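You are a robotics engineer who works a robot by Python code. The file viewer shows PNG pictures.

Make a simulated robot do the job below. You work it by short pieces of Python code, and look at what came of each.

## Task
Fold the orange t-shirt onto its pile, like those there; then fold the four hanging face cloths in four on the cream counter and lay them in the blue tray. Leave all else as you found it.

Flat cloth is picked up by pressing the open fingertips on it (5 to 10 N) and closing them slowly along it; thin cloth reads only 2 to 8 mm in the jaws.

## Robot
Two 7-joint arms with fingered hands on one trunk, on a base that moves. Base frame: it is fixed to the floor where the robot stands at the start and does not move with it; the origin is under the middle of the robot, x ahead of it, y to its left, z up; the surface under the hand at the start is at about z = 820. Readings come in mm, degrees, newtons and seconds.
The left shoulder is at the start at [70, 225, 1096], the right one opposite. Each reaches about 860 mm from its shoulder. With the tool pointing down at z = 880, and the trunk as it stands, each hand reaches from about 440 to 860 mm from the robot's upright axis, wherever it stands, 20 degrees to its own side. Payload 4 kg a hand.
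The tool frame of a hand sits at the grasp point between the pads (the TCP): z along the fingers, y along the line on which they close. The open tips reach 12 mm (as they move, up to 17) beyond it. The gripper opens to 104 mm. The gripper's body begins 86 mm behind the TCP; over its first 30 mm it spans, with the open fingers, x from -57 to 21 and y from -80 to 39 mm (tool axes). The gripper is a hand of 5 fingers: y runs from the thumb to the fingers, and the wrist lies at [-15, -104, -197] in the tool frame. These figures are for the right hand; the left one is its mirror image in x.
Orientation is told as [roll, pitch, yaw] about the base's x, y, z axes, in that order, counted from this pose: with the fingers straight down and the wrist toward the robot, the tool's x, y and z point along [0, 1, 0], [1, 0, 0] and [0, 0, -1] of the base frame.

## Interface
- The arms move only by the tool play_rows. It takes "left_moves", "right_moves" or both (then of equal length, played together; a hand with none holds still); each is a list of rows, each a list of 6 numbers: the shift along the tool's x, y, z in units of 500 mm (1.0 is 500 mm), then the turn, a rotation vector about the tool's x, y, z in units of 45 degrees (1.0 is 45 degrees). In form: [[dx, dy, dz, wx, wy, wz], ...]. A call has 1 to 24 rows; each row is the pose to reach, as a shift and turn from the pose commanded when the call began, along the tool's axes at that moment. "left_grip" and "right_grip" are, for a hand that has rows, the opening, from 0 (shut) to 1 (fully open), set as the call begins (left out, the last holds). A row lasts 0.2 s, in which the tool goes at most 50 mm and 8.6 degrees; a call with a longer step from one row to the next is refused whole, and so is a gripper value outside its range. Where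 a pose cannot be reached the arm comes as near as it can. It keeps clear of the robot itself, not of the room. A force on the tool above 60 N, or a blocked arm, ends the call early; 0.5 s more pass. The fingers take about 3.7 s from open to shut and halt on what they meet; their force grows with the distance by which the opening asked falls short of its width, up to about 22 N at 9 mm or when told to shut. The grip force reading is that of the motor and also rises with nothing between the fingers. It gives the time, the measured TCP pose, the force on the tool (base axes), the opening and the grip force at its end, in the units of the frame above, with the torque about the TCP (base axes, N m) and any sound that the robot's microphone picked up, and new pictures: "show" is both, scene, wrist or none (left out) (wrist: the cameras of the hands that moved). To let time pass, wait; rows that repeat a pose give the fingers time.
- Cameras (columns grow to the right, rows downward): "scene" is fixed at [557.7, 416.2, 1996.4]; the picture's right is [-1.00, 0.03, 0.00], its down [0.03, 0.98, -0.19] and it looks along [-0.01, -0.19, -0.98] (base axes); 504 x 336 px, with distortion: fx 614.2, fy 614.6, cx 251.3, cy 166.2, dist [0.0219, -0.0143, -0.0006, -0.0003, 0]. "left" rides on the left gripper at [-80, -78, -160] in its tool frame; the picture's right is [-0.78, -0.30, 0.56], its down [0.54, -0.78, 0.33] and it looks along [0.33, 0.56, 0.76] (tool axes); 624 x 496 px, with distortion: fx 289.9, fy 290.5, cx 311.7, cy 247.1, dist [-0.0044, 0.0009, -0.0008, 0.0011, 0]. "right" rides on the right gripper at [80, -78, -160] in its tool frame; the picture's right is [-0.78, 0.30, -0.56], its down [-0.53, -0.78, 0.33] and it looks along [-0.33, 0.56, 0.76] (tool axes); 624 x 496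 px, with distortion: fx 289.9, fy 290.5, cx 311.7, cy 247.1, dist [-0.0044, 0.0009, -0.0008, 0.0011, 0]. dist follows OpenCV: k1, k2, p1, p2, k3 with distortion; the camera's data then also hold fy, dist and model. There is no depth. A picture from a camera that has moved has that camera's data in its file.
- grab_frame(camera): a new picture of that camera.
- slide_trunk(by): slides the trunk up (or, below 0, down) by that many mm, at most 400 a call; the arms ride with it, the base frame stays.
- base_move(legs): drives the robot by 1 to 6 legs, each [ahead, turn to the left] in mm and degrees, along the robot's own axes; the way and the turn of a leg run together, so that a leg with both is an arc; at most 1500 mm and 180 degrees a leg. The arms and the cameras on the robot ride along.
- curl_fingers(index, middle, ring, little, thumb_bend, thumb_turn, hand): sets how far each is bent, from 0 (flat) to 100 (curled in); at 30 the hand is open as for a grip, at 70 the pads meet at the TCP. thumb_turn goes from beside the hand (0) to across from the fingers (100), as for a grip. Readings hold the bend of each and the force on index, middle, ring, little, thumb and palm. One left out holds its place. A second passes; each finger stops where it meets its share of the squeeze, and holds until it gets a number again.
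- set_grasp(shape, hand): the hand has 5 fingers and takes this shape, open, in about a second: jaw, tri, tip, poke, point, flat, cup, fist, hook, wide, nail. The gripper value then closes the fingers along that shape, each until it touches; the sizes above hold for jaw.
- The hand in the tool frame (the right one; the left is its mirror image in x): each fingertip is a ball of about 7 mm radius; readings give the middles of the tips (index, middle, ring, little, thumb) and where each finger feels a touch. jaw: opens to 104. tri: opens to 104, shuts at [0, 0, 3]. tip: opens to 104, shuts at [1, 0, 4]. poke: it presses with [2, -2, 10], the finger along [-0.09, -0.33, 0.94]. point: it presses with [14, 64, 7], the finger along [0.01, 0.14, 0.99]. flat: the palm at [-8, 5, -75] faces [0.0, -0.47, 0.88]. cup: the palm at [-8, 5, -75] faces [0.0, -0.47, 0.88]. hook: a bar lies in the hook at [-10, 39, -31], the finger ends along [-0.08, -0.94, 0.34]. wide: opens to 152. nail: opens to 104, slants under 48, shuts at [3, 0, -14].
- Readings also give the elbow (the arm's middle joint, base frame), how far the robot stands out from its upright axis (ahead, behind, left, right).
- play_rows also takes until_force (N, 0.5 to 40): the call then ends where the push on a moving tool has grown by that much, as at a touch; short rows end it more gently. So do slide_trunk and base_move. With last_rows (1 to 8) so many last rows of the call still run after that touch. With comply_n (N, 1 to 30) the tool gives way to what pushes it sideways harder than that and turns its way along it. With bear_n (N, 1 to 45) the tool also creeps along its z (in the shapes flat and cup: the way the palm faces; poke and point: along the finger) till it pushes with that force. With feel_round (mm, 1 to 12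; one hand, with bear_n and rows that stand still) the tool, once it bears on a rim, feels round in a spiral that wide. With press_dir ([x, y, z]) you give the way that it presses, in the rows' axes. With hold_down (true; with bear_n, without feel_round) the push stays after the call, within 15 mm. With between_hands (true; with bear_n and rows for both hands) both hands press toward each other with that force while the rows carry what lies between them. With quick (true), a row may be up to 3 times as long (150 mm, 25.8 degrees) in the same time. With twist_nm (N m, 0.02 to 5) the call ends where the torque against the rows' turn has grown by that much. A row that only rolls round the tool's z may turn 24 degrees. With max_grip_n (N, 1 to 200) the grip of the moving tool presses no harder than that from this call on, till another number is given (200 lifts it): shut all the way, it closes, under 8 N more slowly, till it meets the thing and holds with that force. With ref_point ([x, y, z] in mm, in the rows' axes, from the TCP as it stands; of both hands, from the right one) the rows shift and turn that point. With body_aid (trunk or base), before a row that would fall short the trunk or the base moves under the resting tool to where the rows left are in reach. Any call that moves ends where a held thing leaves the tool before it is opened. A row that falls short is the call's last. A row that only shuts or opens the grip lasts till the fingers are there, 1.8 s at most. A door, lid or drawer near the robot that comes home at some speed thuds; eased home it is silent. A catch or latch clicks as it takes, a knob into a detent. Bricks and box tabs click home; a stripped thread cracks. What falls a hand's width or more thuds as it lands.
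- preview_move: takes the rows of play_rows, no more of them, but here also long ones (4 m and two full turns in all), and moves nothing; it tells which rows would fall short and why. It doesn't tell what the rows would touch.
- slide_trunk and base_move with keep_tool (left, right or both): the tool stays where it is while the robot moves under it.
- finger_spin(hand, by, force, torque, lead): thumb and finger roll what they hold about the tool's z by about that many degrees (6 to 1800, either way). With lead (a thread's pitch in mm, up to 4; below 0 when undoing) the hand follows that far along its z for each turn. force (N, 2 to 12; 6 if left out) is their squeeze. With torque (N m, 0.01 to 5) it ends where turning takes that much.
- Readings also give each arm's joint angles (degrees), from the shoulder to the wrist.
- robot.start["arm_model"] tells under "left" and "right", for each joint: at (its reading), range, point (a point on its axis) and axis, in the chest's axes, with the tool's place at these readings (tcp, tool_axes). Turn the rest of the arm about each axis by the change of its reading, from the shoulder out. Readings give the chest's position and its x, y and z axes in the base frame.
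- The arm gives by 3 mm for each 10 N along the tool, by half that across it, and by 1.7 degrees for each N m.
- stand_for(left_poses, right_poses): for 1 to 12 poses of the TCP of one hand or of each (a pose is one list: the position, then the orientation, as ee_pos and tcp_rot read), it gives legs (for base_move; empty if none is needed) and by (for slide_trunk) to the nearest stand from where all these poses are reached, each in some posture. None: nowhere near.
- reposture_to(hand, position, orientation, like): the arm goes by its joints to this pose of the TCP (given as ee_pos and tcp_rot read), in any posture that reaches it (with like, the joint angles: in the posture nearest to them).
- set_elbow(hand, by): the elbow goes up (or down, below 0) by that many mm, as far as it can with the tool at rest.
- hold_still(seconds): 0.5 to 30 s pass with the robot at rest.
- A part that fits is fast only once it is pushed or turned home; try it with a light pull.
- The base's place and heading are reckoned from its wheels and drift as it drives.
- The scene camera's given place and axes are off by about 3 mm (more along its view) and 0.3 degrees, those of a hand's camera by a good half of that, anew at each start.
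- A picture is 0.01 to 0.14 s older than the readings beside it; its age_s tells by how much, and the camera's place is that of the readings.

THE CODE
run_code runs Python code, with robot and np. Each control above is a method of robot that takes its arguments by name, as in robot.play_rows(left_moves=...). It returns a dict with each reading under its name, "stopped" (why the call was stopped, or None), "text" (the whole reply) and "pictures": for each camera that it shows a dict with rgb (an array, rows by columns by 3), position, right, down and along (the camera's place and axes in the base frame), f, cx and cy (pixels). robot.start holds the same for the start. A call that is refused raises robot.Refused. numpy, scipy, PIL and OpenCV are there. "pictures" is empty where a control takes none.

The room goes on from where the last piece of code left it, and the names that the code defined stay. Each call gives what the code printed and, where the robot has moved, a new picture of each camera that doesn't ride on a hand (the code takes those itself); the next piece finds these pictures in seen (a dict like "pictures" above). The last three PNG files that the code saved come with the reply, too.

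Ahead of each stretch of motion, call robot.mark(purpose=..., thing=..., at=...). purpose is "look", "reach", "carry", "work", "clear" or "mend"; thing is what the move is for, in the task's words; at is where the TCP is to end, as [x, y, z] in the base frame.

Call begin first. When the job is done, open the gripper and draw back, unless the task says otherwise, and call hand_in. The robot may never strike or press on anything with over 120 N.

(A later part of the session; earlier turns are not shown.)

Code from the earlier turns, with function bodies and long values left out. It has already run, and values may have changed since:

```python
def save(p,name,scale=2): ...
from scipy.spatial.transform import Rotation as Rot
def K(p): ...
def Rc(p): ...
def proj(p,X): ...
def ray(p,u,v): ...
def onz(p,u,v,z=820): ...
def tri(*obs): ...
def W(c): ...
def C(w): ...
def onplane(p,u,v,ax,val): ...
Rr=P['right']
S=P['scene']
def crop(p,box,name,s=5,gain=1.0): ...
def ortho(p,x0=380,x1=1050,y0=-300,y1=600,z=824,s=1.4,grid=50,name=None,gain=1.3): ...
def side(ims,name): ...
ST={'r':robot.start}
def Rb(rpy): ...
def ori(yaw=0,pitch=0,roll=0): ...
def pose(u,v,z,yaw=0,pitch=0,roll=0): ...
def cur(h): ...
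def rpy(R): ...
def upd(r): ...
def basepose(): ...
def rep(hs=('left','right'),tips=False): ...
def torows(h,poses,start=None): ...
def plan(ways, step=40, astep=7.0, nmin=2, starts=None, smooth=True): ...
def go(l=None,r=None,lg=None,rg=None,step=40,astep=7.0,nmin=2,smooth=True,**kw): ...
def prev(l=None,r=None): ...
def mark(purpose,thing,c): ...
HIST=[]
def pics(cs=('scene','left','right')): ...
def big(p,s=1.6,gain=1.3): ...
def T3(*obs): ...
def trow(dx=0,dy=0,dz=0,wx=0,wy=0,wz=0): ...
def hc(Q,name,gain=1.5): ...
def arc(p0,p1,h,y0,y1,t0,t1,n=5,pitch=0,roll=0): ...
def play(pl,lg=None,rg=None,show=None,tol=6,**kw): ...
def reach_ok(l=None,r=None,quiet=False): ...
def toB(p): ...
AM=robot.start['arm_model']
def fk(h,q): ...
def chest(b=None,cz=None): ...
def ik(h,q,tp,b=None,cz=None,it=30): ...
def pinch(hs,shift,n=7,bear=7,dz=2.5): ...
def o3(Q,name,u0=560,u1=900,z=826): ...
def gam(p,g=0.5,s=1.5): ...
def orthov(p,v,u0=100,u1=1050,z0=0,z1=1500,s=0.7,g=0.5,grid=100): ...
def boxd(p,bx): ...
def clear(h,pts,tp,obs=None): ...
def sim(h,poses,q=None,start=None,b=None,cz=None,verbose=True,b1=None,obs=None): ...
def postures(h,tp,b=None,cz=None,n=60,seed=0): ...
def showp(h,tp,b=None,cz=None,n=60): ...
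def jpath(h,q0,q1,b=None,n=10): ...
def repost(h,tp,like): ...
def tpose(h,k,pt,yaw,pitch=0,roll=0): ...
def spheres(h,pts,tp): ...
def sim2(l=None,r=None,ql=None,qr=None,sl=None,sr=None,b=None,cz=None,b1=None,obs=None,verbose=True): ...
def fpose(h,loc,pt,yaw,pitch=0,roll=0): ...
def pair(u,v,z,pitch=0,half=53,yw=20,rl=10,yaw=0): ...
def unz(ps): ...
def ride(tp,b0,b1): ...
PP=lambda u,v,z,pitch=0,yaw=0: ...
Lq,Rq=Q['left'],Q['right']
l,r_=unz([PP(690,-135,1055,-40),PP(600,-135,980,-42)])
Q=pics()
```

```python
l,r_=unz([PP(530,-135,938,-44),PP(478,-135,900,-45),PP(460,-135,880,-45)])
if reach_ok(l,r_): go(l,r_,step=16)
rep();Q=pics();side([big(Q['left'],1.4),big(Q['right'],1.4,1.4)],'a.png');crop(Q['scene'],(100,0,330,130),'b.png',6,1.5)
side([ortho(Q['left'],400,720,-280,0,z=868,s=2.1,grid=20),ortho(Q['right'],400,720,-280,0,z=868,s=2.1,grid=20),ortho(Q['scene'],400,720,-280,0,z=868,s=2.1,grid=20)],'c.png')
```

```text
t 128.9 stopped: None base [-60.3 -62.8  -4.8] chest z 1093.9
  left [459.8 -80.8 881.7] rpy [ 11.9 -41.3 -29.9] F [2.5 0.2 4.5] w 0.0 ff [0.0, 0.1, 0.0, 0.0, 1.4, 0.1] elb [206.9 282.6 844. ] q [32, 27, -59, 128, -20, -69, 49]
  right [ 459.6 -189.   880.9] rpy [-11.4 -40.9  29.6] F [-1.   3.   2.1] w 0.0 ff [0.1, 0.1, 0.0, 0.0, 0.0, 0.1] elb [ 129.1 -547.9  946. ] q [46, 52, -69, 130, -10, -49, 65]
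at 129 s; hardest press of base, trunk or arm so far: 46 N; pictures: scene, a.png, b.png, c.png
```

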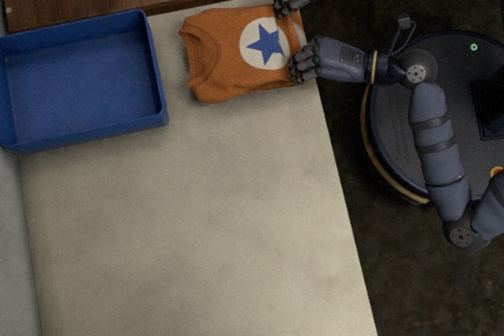

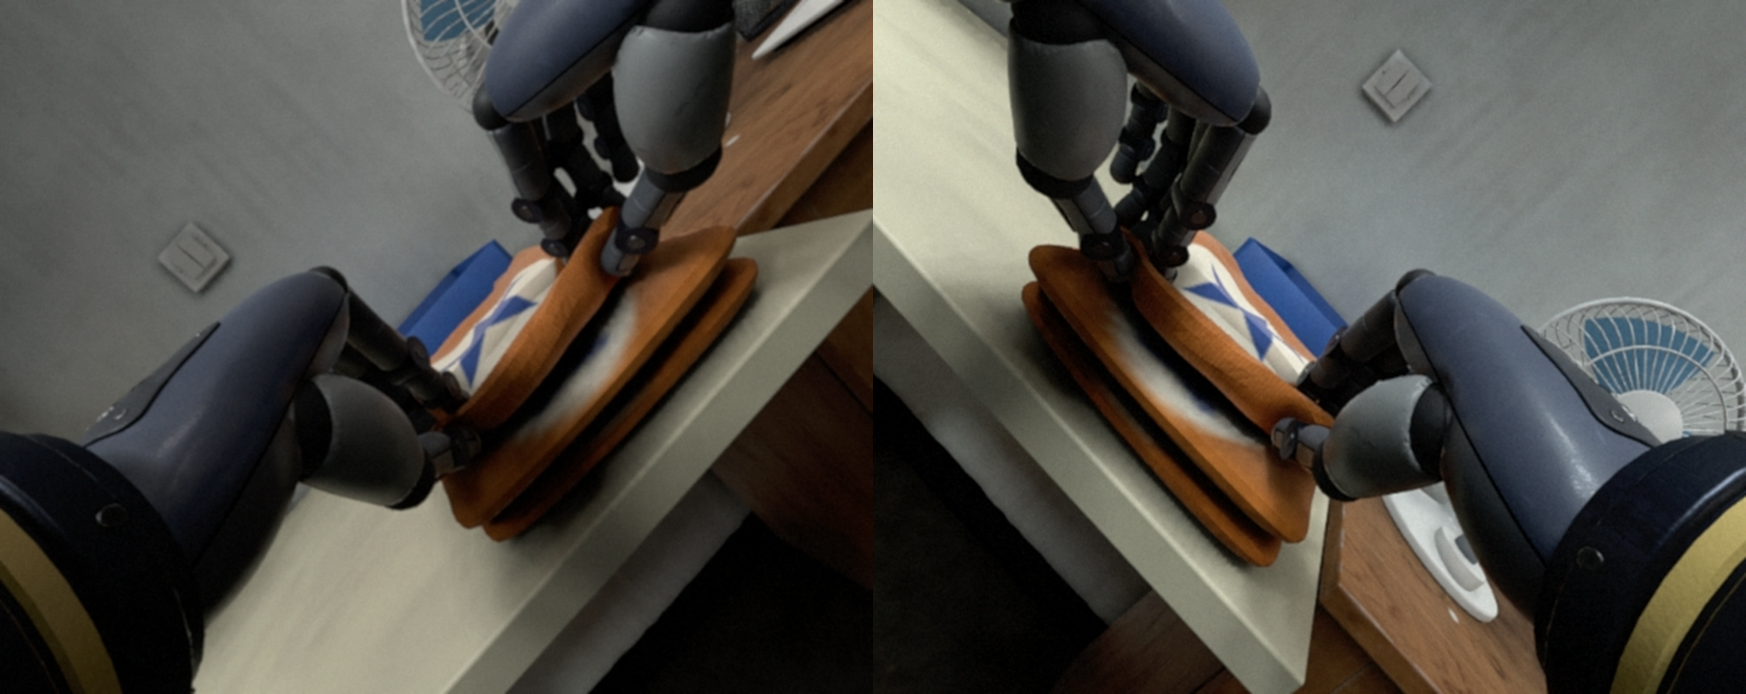

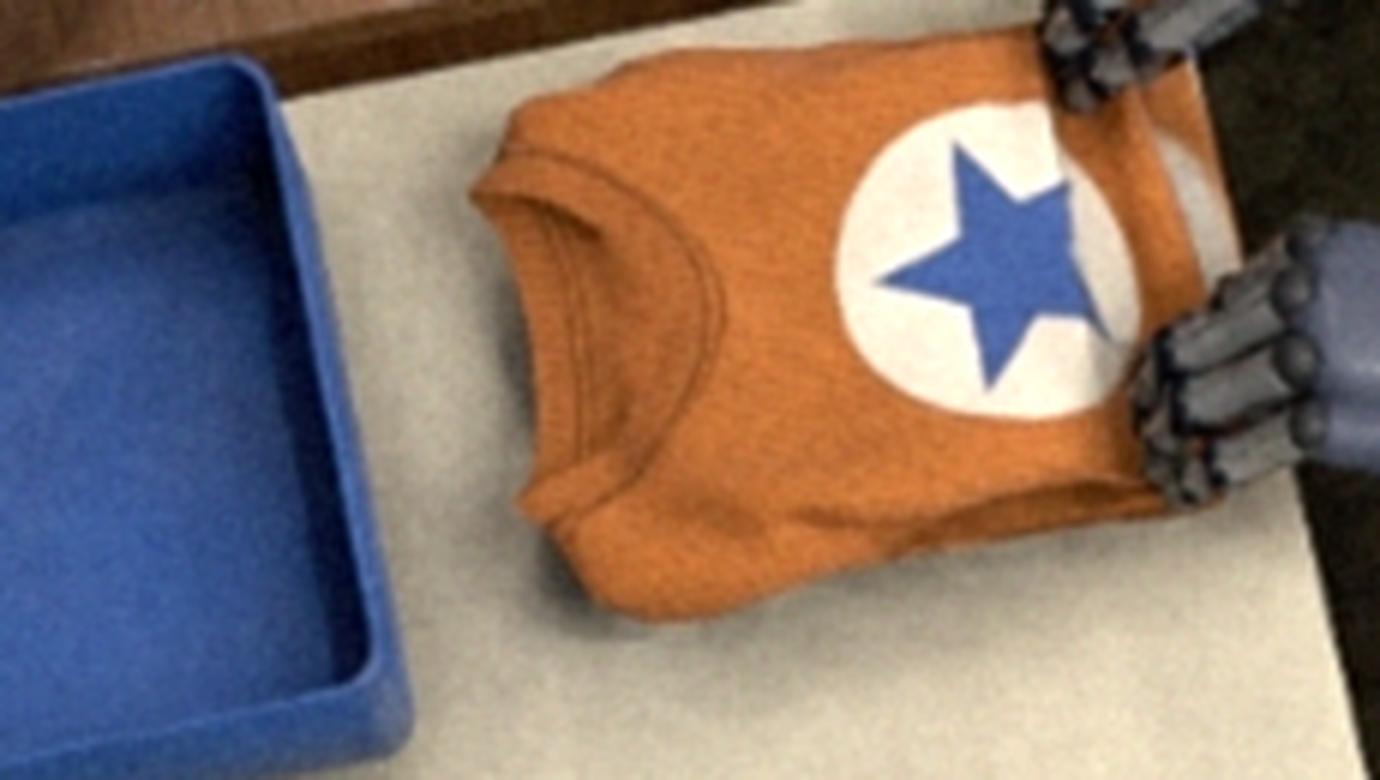

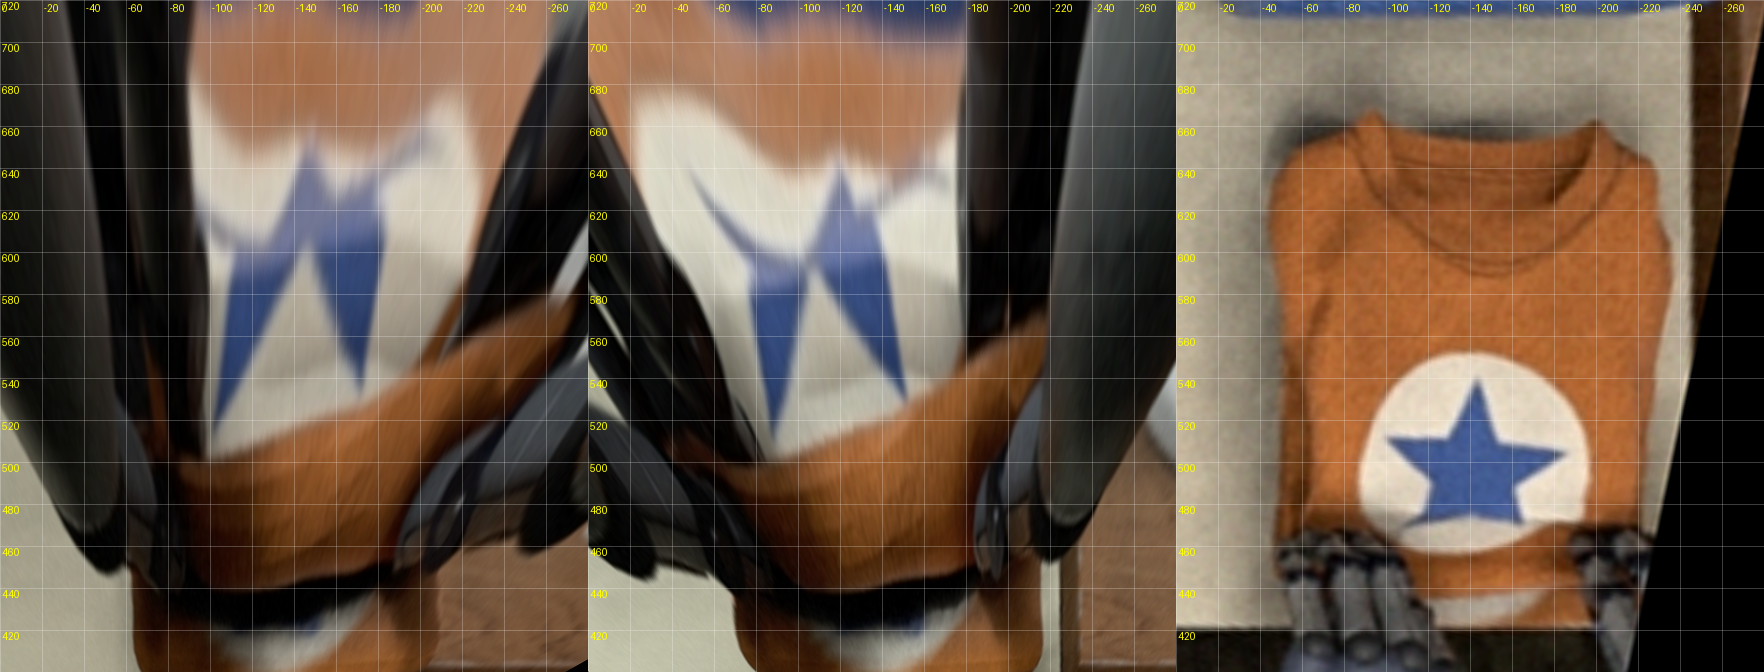

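```python
g=PP(446,-134,883,-45);go(g[0],g[1],nmin=3)
mark('clear','orange t-shirt',[395,-190,890])
g=PP(440,-134,888,-45);go(g[0],g[1],lg=0.25,rg=0.25,nmin=6)
l,r_=unz([PP(408,-134,890,-42),PP(405,-130,935,-32)])
sim2(l,r_)
if reach_ok(l,r_): go(l,r_,step=16)
rep();Q=pics();side([big(Q['left'],1.4),big(Q['right'],1.4,1.4)],'a.png');crop(Q['scene'],(100,0,330,130),'b.png',6,1.5)
side([ortho(Q['scene'],400,720,-280,0,z=880,s=2.4,grid=20),ortho(HIST[1].get('scene',S),400,720,-280,0,z=864,s=2.4,grid=20)],'c.png')
```

```text
gap 18
    l [408. -80. 890.] err 0 q [29, 27, -60, 137, -20, -79, 47] elb [196. 276. 835.] {}
    r [ 408. -188.  890.] err 0 q [45, 54, -70, 140, -8, -57, 64] elb [ 120. -563.  952.] {}
gap 18
    l [405. -76. 935.] err 0 q [38, 21, -51, 140, 1, -94, 42] elb [240. 243. 855.] {}
    r [ 405. -184.  935.] err 0 q [59, 53, -67, 142, 20, -67, 59] elb [ 158. -559.  991.] {}
t 133.2 stopped: None base [-60.4 -62.8  -4.8] chest z 1093.8
  left [405.2 -76.4 934.8] rpy [  4.4 -29.1 -26. ] F [ 1.5 -0.1  1.6] w 27.5 ff [0.0, 0.0, 0.0, 0.0, 0.1, 0.0] elb [242.5 243.6 857. ] q [39, 20, -51, 139, 1, -94, 42]
  right [ 404.5 -184.6  935. ] rpy [ -4.1 -29.4  25.6] F [-1.6  1.8 -0.3] w 28.2 ff [0.0, 0.1, 0.0, 0.0, 0.0, 0.0] elb [ 149.5 -558.7  994. ] q [59, 54, -66, 142, 21, -65, 59]
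at 133 s; hardest press of base, trunk or arm so far: 46 N; pictures: scene, a.png, b.png, c.png
```

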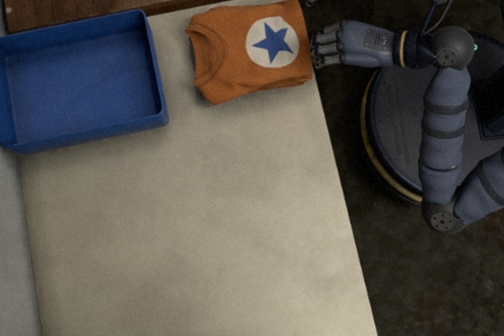

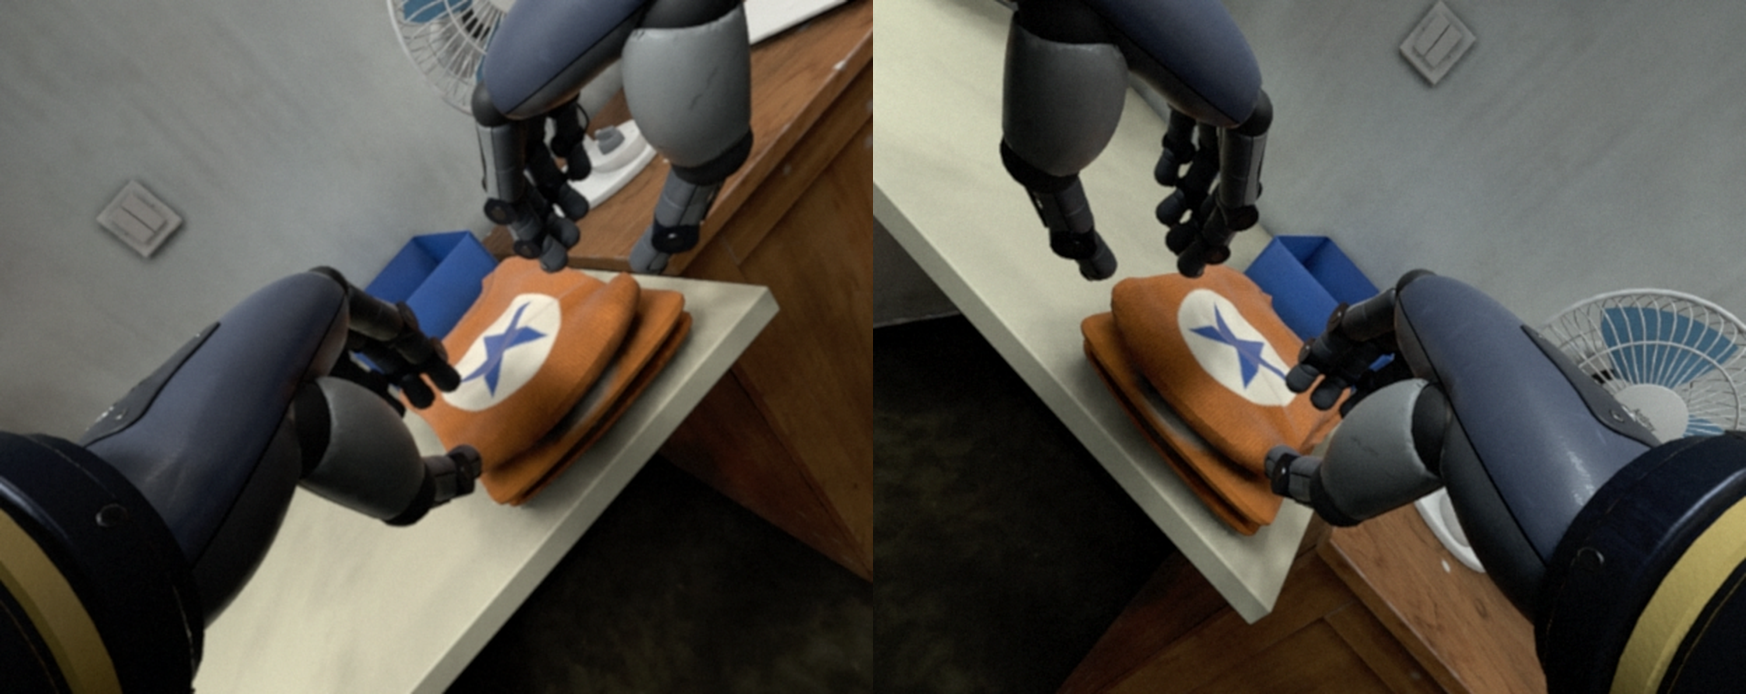

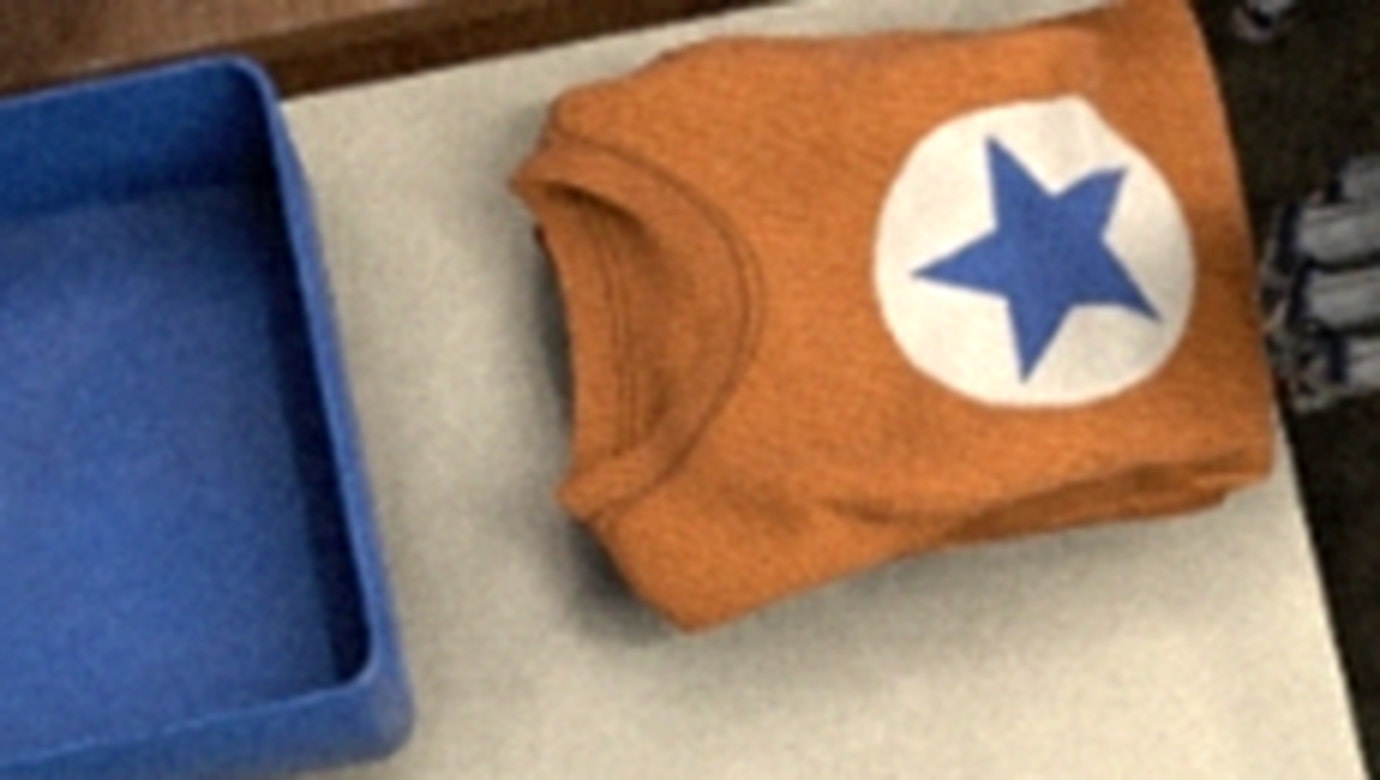

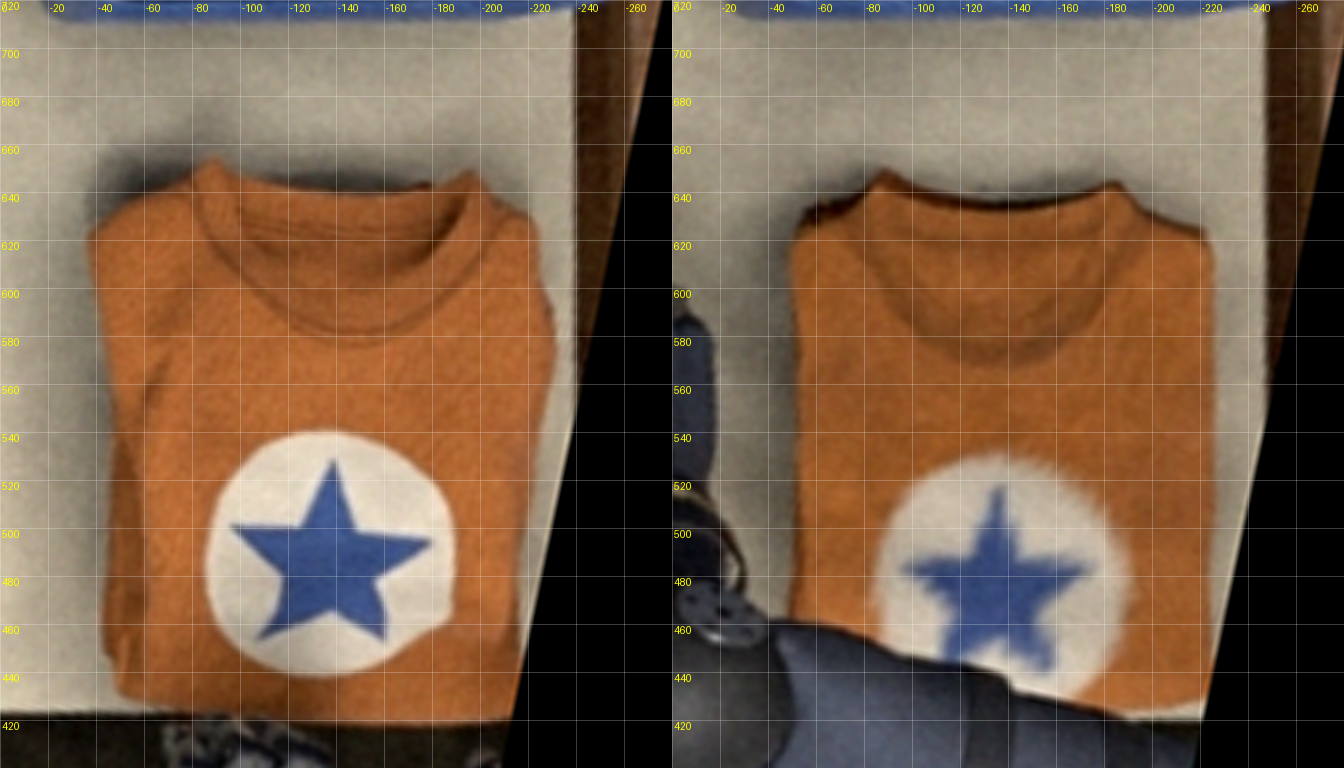

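```python
crop(Q['left'],(250,140,530,380),'a.png',4.5,1.5);crop(Q['right'],(110,150,390,400),'b.png',4.5,1.5)
Sq=Q['scene']
def sc(x,y): return (Sq,100+x/6,y/6)
print('star top',T3(sc(912,274),(Q['left'],495/1.4,333/1.4),(Q['right'],(1250-873)/1.4,322/1.4)))
print('star right',T3(sc(993,133),(Q['left'],529/1.4,302/1.4),(Q['right'],(1290-873)/1.4,380/1.4)))
print('star lowleft',T3(sc(1160,323),(Q['left'],494/1.4,397/1.4),(Q['right'],(1191-873)/1.4,330/1.4)))
print('star lowright',T3(sc(1128,168),(Q['left'],549/1.4,337/1.4),(Q['right'],(1248-873)/1.4,389/1.4)))
```

```text
star top (array([ 523.8, -129.5,  892.2]), [5.8, 12.6, 15.0])
star right (array([ 494.1, -169.9,  899.6]), [1.1, 1.3, 1.2])
star lowleft (array([ 455.3, -101.9,  891.9]), [1.1, 0.6, 1.0])
star lowright (array([ 454.1, -153.7,  893.3]), [0.5, 1.3, 1.7])
at 133 s; hardest press of base, trunk or arm so far: 46 N; pictures: a.png, b.png
```

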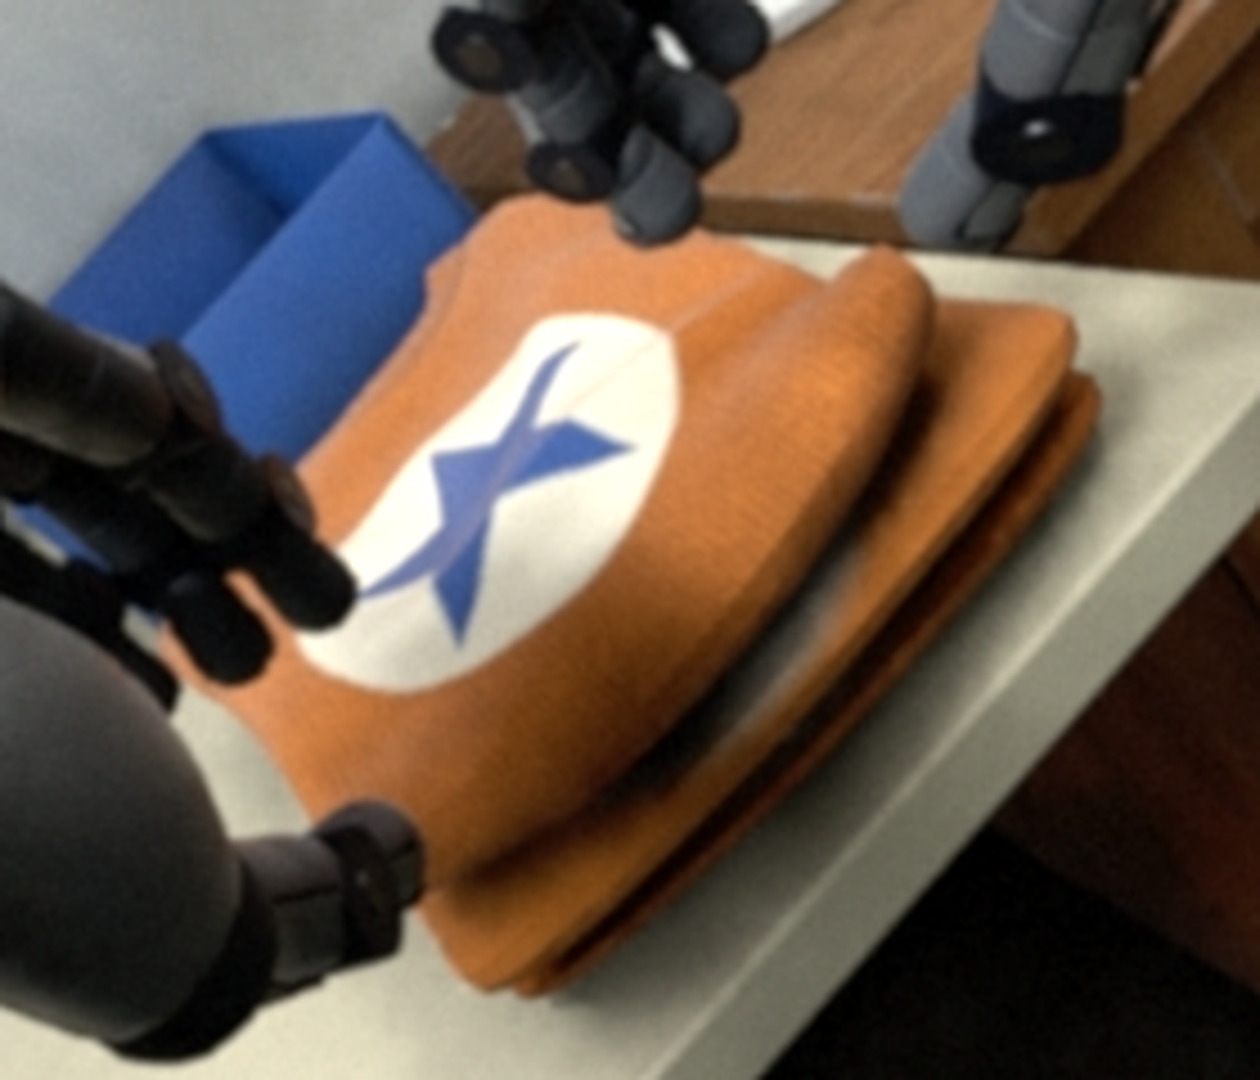

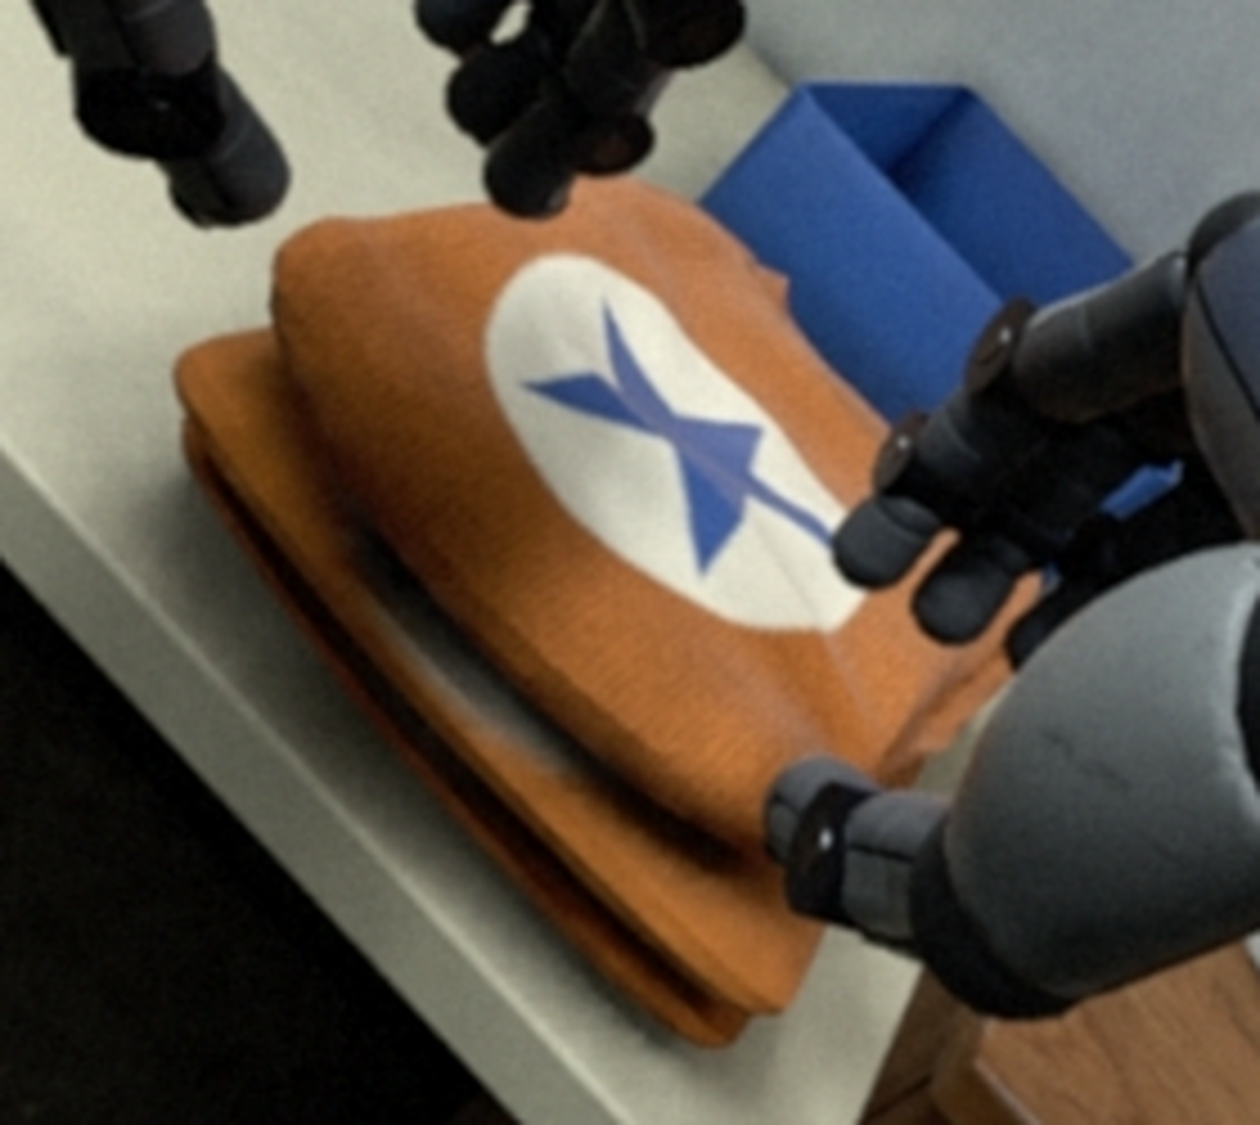

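```python
def pair(u,v,z,pitch=0,half=53,yw=20,rl=10,yaw=0):
    Rz=Rot.from_euler('z',yaw,degrees=True).as_matrix();Ry=Rot.from_euler('y',pitch,degrees=True).as_matrix();c=np.array([u,v,z],float)
    return (c+Rz@np.array([0,half,0]),Rz@Ry@ori(-yw,0,-rl)),(c+Rz@np.array([0,-half,0]),Rz@Ry@ori(yw,0,rl))
RP=lambda u,v,z,pitch=0,yaw=90,half=88: pair(u,v,z,pitch,half=half,yw=3,rl=9,yaw=yaw)
FP=lambda u,v,z,pitch=0,yaw=0,half=40: pair(u,v,z,pitch,half=half,yw=28,rl=12,yaw=yaw)
def wrist(h,tp): return tp[0]+tp[1]@np.array([-15 if h=='right' else 15,-104,-197.])
def dists(b,cz,ps):
    o,Rz=chest(b,cz);out=[]
    for p in ps:
        for h,tp,s in (('left',p[0],1),('right',p[1],-1)):
            if tp is None: continue
            d=Rz.T@(wrist(h,tp)-o)-[70,225*s,0];out.append(f"{h[0]}{np.linalg.norm(d):.0f}/{np.degrees(np.arctan2(d[1],d[0])):.0f}")
    return ' '.join(out)
for b in [(260,100,45),(260,140,40),(250,130,35),(230,150,35),(270,60,50)]:
  for cz in (1300,1400):
    print(b,cz,'upfar',dists(b,cz,[RP(803,462,1372,-10)]),'| lownear',dists(b,cz,[RP(535,462,1162,-10)]),'| lay',dists(b,cz,[RP(640,200,840,-35)]),'| fold',dists(b,cz,[FP(535,260,835),FP(745,260,845)]),'| tray',dists(b,cz,[(None,pose(870,-135,850))]))
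```

```text
(260, 100, 45) 1300 upfar l569/-43 r631/-9 | lownear l249/-40 r397/14 | lay l587/-86 r476/-42 | fold l431/-29 r305/45 l598/-35 r364/-13 | tray r415/-70
(260, 100, 45) 1400 upfar l534/-43 r599/-9 | lownear l255/-40 r401/14 | lay l653/-86 r556/-42 | fold l501/-29 r398/45 l649/-35 r442/-13 | tray r482/-70
(260, 140, 40) 1300 upfar l552/-43 r627/-7 | lownear l231/-47 r384/16 | lay l603/-87 r483/-41 | fold l409/-32 r297/44 l577/-35 r362/-14 | tray r430/-68
(260, 140, 40) 1400 upfar l516/-43 r595/-7 | lownear l238/-47 r388/16 | lay l667/-87 r561/-41 | fold l482/-32 r391/44 l629/-35 r441/-14 | tray r496/-68
(250, 130, 35) 1300 upfar l544/-38 r658/-1 | lownear l222/-42 r419/20 | lay l596/-82 r498/-32 | fold l403/-27 r309/41 l569/-30 r385/-6 | tray r437/-57
(250, 130, 35) 1400 upfar l507/-38 r628/-1 | lownear l229/-42 r422/20 | lay l661/-82 r575/-32 | fold l477/-27 r401/41 l622/-30 r459/-6 | tray r502/-57
(230, 150, 35) 1300 upfar l563/-40 r663/-3 | lownear l244/-46 r414/16 | lay l619/-82 r511/-35 | fold l416/-31 r304/31 l585/-32 r391/-11 | tray r459/-59
(230, 150, 35) 1400 upfar l528/-40 r633/-3 | lownear l251/-46 r418/16 | lay l682/-82 r586/-35 | fold l488/-31 r397/31 l637/-32 r465/-11 | tray r521/-59
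(270, 60, 50) 1300 upfar l580/-42 r629/-12 | lownear l265/-34 r407/13 | lay l567/-85 r465/-43 | fold l450/-27 r316/47 l615/-35 r362/-11 | tray r395/-73
(270, 60, 50) 1400 upfar l545/-42 r597/-12 | lownear l271/-34 r411/13 | lay l636/-85 r547/-43 | fold l517/-27 r406/47 l664/-35 r440/-11 | tray r465/-73
at 133 s; hardest press of base, trunk or arm so far: 46 N; pictures: none, as the robot has not moved
```

```python
OBS={'wall':((320,535,0),(1100,700,2500)),'lowc':((400,443,1030),(950,535,1175)),'upc':((400,443,1245),(950,535,1385)),'counter':((417,-262,785),(1020,535,821)),'back':((1018,-900,0),(1200,700,2500)),'tray':((715,-245,821),(1018,-26,918)),'fan':((680,-900,800),(1018,-330,1400))}
TORSO=((-120,-160,-350),(130,160,250))
def clear(h,pts,tp,obs=None,b=None,cz=None):
    sh,el,wr=pts[1],pts[3],pts[5];t=np.linspace(0,1,9)[:,None];p,R=tp;sx=1 if h=='right' else -1
    sph=[(sh+(el-sh)*t,55),(el+(wr-el)*t,52-10*t[:,0]),(wr+(p+R@np.array([-15*sx,-40,-120])-wr)*t,42),((p+R@np.array([80*sx,-78,-160]))[None],25)]
    o={k:round(min(float((boxd(c,bx)-r).min()) for c,r in sph)) for k,bx in (obs or OBS).items()}
    ex=pts[1]-pts[0];ex=ex/np.linalg.norm(ex)*(-sx);org=pts[0]-ex*(-sx)*155;fw=np.cross(ex,[0,0,1]);org=org-fw*70;Rz=np.array([fw,ex,[0,0,1]])
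    sph[0]=(sph[0][0][3:],50)
    o['torso']=round(min(float((boxd((c-org)@Rz.T,TORSO)-r).min()) for c,r in sph))
    return o
def swivels(h,tp,b,cz,q0):
    # walk the elbow circle both ways from one solution
    q,e,pts=ik(h,q0,tp,b,cz,it=80)
    if e>2: return []
    rg=np.array(AM[h]['range']);out=[]
    for sg in (1,-1):
        qq=q.copy();last=None
        for k in range(16):
            qq,e,pts=ik(h,qq,tp,b,cz,it=10)
            if e>2:break
            m=np.minimum(qq-rg[:,0],rg[:,1]-qq).min();out.append((qq.copy(),pts,m,clear(h,pts,tp)))
            p,R,P_,axs=fk(h,qq);J=np.vstack([np.cross(axs,p-P_).T/300,axs.T]);n=np.linalg.svd(J)[2][-1]
            n=n*sg if last is None else n*np.sign(n@last);last=n;qq=qq+n*16
            if (qq<rg[:,0]).any() or (qq>rg[:,1]).any():break
    return out
def best(h,tp,b,cz,q0=None):
    o=swivels(h,tp,b,cz,q0 if q0 is not None else [60,25,-50,90,50,-70,40])
    if not o:return (-99,None)
    f=lambda x:min(x[2]*2,min(x[3].values()));x=max(o,key=f);return (round(f(x)),x)
import time;t0=time.time()
for b in [(260,30,38),(260,80,35),(280,60,35),(260,80,28),(240,110,35),(280,0,45)]:
  for cz in (1330,1420):
    s=[]
    for u,z in [(803,1372),(535,1372),(803,1162),(535,1162)]:
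        g=RP(u,462,z,-30);s.append((best('left',g[0],b,cz)[0],best('right',g[1],b,cz,[80,15,-85,60,90,-50,-15])[0]))
    print(b,cz,s)
print(time.time()-t0)
```

```text
(260, 30, 38) 1330 [(21, 27), (14, 58), (16, 30), (-99, 30)]
(260, 30, 38) 1420 [(23, 34), (-99, 58), (10, 30), (10, 30)]
(260, 80, 35) 1330 [(17, 34), (7, 58), (13, 30), (-99, 30)]
(260, 80, 35) 1420 [(19, 34), (-99, 58), (1, 30), (-99, 30)]
(280, 60, 35) 1330 [(20, 34), (-99, 58), (20, 30), (-99, 30)]
(280, 60, 35) 1420 [(25, 34), (-99, 58), (6, 30), (-99, 30)]
(260, 80, 28) 1330 [(20, -99), (-99, 58), (15, 30), (-99, 30)]
(260, 80, 28) 1420 [(25, 34), (-99, 58), (6, -99), (-99, 30)]
(240, 110, 35) 1330 [(6, 34), (10, 58), (4, 30), (-99, 30)]
(240, 110, 35) 1420 [(11, 34), (-99, 58), (-8, 30), (-99, 30)]
(280, 0, 45) 1330 [(24, 34), (19, 58), (8, 30), (-99, 30)]
(280, 0, 45) 1420 [(24, 34), (-99, 58), (25, 30), (15, 30)]
3.753014326095581
at 133 s; hardest press of base, trunk or arm so far: 46 N; pictures: none, as the robot has not moved
```

```python
QR0=[80,15,-85,60,90,-50,-15]
def AP(u,v,z,yaw,half=40,pitch=0,toe=15,rl=6):
    # facing hands on one short edge: left hand nearer, right hand farther; both close across the robot
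    Rz=Rot.from_euler('z',yaw,degrees=True).as_matrix();c=np.array([u,v,z],float)
    return (c+Rz@np.array([-half,0,0]),Rz@ori(-90+toe,0,0)),(c+Rz@np.array([half,0,0]),Rz@ori(90,0,0))
for b in [(130,-70,40),(130,-30,45),(100,-40,42),(160,-60,48),(90,-100,45),(150,-100,50)]:
  for cz in (1280,1380):
    s=[]
    for u,z in [(535,1372),(535,1162)]:
        g=RP(u,462,z,-30);s.append((best('left',g[0],b,cz)[0],best('right',g[1],b,cz,QR0)[0]))
    for g in [RP(600,180,845,-40,35),AP(680,140,835,35),AP(560,310,845,35)]:
        s.append((best('left',g[0],b,cz)[0],best('right',g[1],b,cz,QR0)[0]))
    print(b,cz,s)
for b in [(270,30,42),(280,0,45)]:
  for cz in (1330,1420):
    s=[]
    for g in [RP(600,180,845,-40,35),AP(680,140,835,35),AP(560,310,845,35)]:
        s.append((best('left',g[0],b,cz)[0],best('right',g[1],b,cz,QR0)[0]))
    print(b,cz,s)
```

```text
(130, -70, 40) 1280 [(40, 37), (29, 30), (46, 46), (17, 81), (35, 42)]
(130, -70, 40) 1380 [(38, 51), (25, 30), (37, 46), (-99, 25), (35, -99)]
(130, -30, 45) 1280 [(38, 58), (30, 30), (38, 46), (-1, 88), (32, 71)]
(130, -30, 45) 1380 [(37, 58), (17, 30), (21, 46), (-99, 82), (31, 50)]
(100, -40, 42) 1280 [(39, 53), (30, 30), (38, 46), (-6, 87), (34, 57)]
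(100, -40, 42) 1380 [(39, 58), (20, 30), (18, 46), (-99, 9), (32, -99)]
(160, -60, 48) 1280 [(42, 58), (30, 30), (46, 46), (6, 88), (35, 70)]
(160, -60, 48) 1380 [(44, 58), (27, 30), (30, 46), (-99, 87), (35, 50)]
(90, -100, 45) 1280 [(45, -99), (30, 30), (41, 46), (-99, 68), (35, 32)]
(90, -100, 45) 1380 [(45, 49), (30, 30), (18, 46), (-99, -99), (14, -99)]
(150, -100, 50) 1280 [(49, 58), (30, 30), (46, 46), (1, 88), (35, 63)]
(150, -100, 50) 1380 [(50, 58), (30, 30), (28, 46), (-99, 79), (32, 34)]
(270, 30, 42) 1330 [(16, 40), (16, 88), (35, 69)]
(270, 30, 42) 1420 [(30, 46), (7, 88), (35, 54)]
(280, 0, 45) 1330 [(27, 25), (23, 88), (35, 67)]
(280, 0, 45) 1420 [(38, 46), (10, 88), (35, 52)]
at 133 s; hardest press of base, trunk or arm so far: 46 N; pictures: none, as the robot has not moved
```

```python
print('fan hub',T3((Rr,1108/2,505/2),(Q['right'],(1655-873)/1.4,407/1.4)))
hub=T3((Rr,1108/2,505/2),(Q['right'],(1655-873)/1.4,407/1.4))[0]
for uv in [(925,445),(1100,352),(1080,545)]: print(onplane(Rr,uv[0]/2,uv[1]/2,0,hub[0]+40))
print('cabinet',[onplane(Rr,a/2,b/2,2,790) for a,b in [(705,715),(835,752)]])
```

```text
fan hub (array([ 703.4, -442.2, 1073.6]), [5.3, 5.3])
[ 743.4 -335.5  993.3]
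[ 743.4 -317.  1120.6]
[ 743.4 -575.1 1002. ]
cabinet [array([ 535.4, -301.2,  790. ]), array([ 536.4, -473.6,  790. ])]
at 133 s; hardest press of base, trunk or arm so far: 46 N; pictures: none, as the robot has not moved
```

```python
OBS['fan']=((695,-620,800),(1018,-295,1250))
OBS['cab']=((480,-1200,0),(1018,-268,800))
RN=np.array([140,-80,42.]);CZ=1285
pre=RP(535,345,1425,-30)
b0=basepose();pl_,pr_=ride(pre[0],RN,b0),ride(pre[1],RN,b0);print(pl_[0],pr_[0],rpy(pl_[1]),rpy(pr_[1]))
dz=CZ-ST['r']['chest position'][2]
up=lambda tp,d:(tp[0]+[0,0,d],tp[1])
ql,qr=sim2([pl_],[pr_],sl=up(cur('left'),dz),sr=up(cur('right'),dz),cz=CZ)
for hd in (-5,10,25,42):
    bb=np.array([140,-80,hd]);o,Rz=chest(bb,CZ)
    for h,q in (('left',ql),('right',qr)):
        p,R,pts,_=fk(h,q);print(hd,h,np.round(Rz@p+o),np.round(Rz@pts[3]+o),{k:v for k,v in clear(h,pts@Rz.T+o,(Rz@p+o,Rz@R)).items() if v<70})
l,r_=unz([RP(535,440,1405,-30),RP(535,462,1372,-30),RP(535,440,1420,-30),RP(560,300,1400,-30,75),RP(620,260,1000,-35,35),RP(570,190,845,-40,35)])
sim2(l,r_,ql,qr,pre[0],pre[1],b=RN,cz=CZ);
```

```text
[ 459.6    4.3 1425. ] [ 580. -124. 1425.] [ -7.3 -30.   39.7] [  7.3 -30.   46.7]
gap 13
    l [ 460.    4. 1425.] err 51 q [69, -21, -19, 107, -59, -111, 16] elb [ 308.    8. 1191.] {'torso': -28}
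    r [ 580. -124. 1425.] err 0 q [99, 23, -54, 68, 95, -63, -4] elb [ 285. -430. 1346.] {}
-5 left [ 702.   10. 1410.] [ 509.  -11. 1191.] {'torso': 3}
-5 right [ 780. -143. 1425.] [ 484. -448. 1346.] {}
10 left [ 660.  153. 1410.] [ 478.   82. 1191.] {'torso': 3}
10 right [ 775.   24. 1425.] [ 568. -347. 1346.] {}
25 left [ 582.  279. 1410.] [ 425.  164. 1191.] {'torso': 3}
25 right [ 726.  185. 1425.] [ 622. -227. 1346.] {}
42 left [ 457.  393. 1410.] [ 341.  237. 1191.] {'torso': 3}
42 right [ 623.  345. 1425.] [ 644.  -79. 1346.] {}
gap 28
    l [ 447.  440. 1405.] err 43 q [73, -20, -8, 100, -57, -112, 14] elb [ 343.  250. 1215.] {'torso': 3}
    r [ 623.  440. 1405.] err 0 q [101, 6, -55, 42, 95, -59, -16] elb [ 593.    2. 1361.] {}
gap 28
    l [ 447.  462. 1372.] err 0 q [68, -18, -8, 102, -55, -108, 15] elb [ 332.  254. 1184.] {'torso': 7}
    r [ 623.  462. 1372.] err 0 q [99, 3, -56, 40, 95, -56, -19] elb [ 586.   15. 1347.] {}
gap 28
    l [ 447.  440. 1420.] err 0 q [76, -20, -8, 98, -57, -112, 13] elb [ 345.  252. 1229.] {'torso': 8}
    r [ 623.  440. 1420.] err 0 q [104, 4, -55, 39, 96, -61, -17] elb [ 585.    6. 1373.] {}
gap 27
    l [ 475.  323. 1400.] err 38 q [66, -21, -21, 111, -46, -113, 17] elb [ 337.  232. 1176.] {'torso': 1}
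    r [ 645.  277. 1400.] err 0 q [98, 38, -59, 91, 83, -60, 21] elb [ 668. -164. 1333.] {}
gap 18
    l [ 570.  332. 1000.] err 31 q [14, 5, -28, 108, -9, -49, 25] elb [103. 213. 970.] {'torso': -17}
    r [ 670.  188. 1000.] err 0 q [45, 49, -74, 119, -16, -65, 90] elb [ 625. -263. 1124.] {'fan': 1}
gap 28
    l [520. 262. 845.] err 0 q [-10, -4, -22, 96, -35, -12, 33] elb [ 34.  84. 958.] {'torso': -46}
    r [620. 118. 845.] err 0 q [24, 47, -81, 106, -54, -63, 115] elb [ 569. -304. 1067.] {'fan': 25}
at 133 s; hardest press of base, trunk or arm so far: 46 N; pictures: none, as the robot has not moved
```

```python
def shows(h,tp,b,cz,every=2):
    o=swivels(h,tp,b,cz,[60,25,-50,90,50,-70,40] if h=='left' else QR0)
    o=sorted(o,key=lambda x:x[1][3][2])
    for q,pts,m,cl in o[::every]:
        if min(cl.values())>0: print('    ',h[0],np.round(q).astype(int).tolist(),'elb',np.round(pts[3]),'m',round(m),{k:v for k,v in cl.items() if v<40})
for nm,g in [('upper',RP(535,462,1372,-30)),('lower',RP(535,462,1162,-30)),('lay',RP(570,190,845,-40,35))]:
    print(nm);shows('left',g[0],RN,CZ);shows('right',g[1],RN,CZ,4)
```

```text
upper
     l [120, 32, -90, 102, 49, -113, 96] elb [ 125.  419. 1429.] m 2 {}
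     l [126, 31, -98, 102, 55, -108, 100] elb [ 116.  408. 1455.] m 7 {}
     l [141, 27, -118, 102, 67, -96, 107] elb [  99.  365. 1515.] m 19 {}
     l [154, 17, -136, 102, 79, -80, 112] elb [  96.  299. 1566.] m 11 {}
     r [90, -13, 0, 39, 42, -75, -27] elb [ 530.   71. 1306.] m 10 {'torso': 21}
     r [92, -21, 23, 39, 22, -79, -34] elb [ 500.   89. 1313.] m 2 {'torso': 11}
     r [101, 5, -65, 39, 104, -53, -20] elb [ 588.    8. 1359.] m 28 {}
     r [111, 6, -95, 39, 138, -44, -27] elb [ 583.   -7. 1404.] m 26 {}
lower
     l [95, 34, -97, 114, 29, -113, 113] elb [ 138.  449. 1306.] m 2 {'upc': 30}
     l [103, 33, -106, 114, 36, -109, 120] elb [ 141.  444. 1343.] m 6 {'upc': 30}
     l [118, 27, -124, 114, 48, -99, 132] elb [ 155.  415. 1417.] m 16 {'upc': 30}
     l [131, 15, -141, 114, 59, -84, 142] elb [ 179.  358. 1485.] m 6 {'upc': 30}
     r [61, -11, -7, 57, 45, -67, -35] elb [ 515.   45. 1147.] m 12 {'upc': 30, 'torso': 14}
     r [64, -1, -28, 57, 62, -57, -27] elb [ 560.   14. 1159.] m 22 {'upc': 30, 'torso': 31}
     r [80, 13, -70, 57, 99, -36, -22] elb [ 618.  -25. 1235.] m 36 {'upc': 30}
     r [92, 14, -97, 57, 132, -24, -33] elb [ 625.  -29. 1297.] m 32 {'upc': 30}
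lay
     l [1, 13, -43, 96, -58, -28, 76] elb [ 16. 190. 960.] m 36 {'torso': 15}
     l [6, 18, -52, 96, -58, -35, 84] elb [ 20. 230. 969.] m 41 {}
     l [21, 25, -71, 96, -54, -48, 98] elb [  45.  300. 1000.] m 48 {}
     l [36, 27, -92, 96, -48, -60, 109] elb [  86.  352. 1041.] m 48 {}
     l [52, 24, -113, 96, -40, -71, 121] elb [ 141.  380. 1089.] m 34 {}
     l [66, 15, -133, 96, -29, -80, 135] elb [ 206.  381. 1140.] m 14 {}
     r [-20, 2, -6, 106, -26, -10, 32] elb [ 281. -271.  968.] m 25 {'torso': 11}
     r [-18, 12, -15, 106, -53, -17, 68] elb [ 326. -303.  971.] m 35 {'torso': 39}
     r [-13, 25, -28, 106, -61, -29, 87] elb [ 393. -331.  985.] m 38 {}
     r [5, 42, -56, 106, -59, -50, 106] elb [ 507. -332. 1030.] m 38 {}
     r [39, 47, -101, 106, -49, -72, 123] elb [ 605. -270. 1097.] m 38 {'fan': 38}
     r [69, 32, -143, 106, -32, -91, 145] elb [ 647. -149. 1168.] m 4 {}
at 133 s; hardest press of base, trunk or arm so far: 46 N; pictures: none, as the robot has not moved
```

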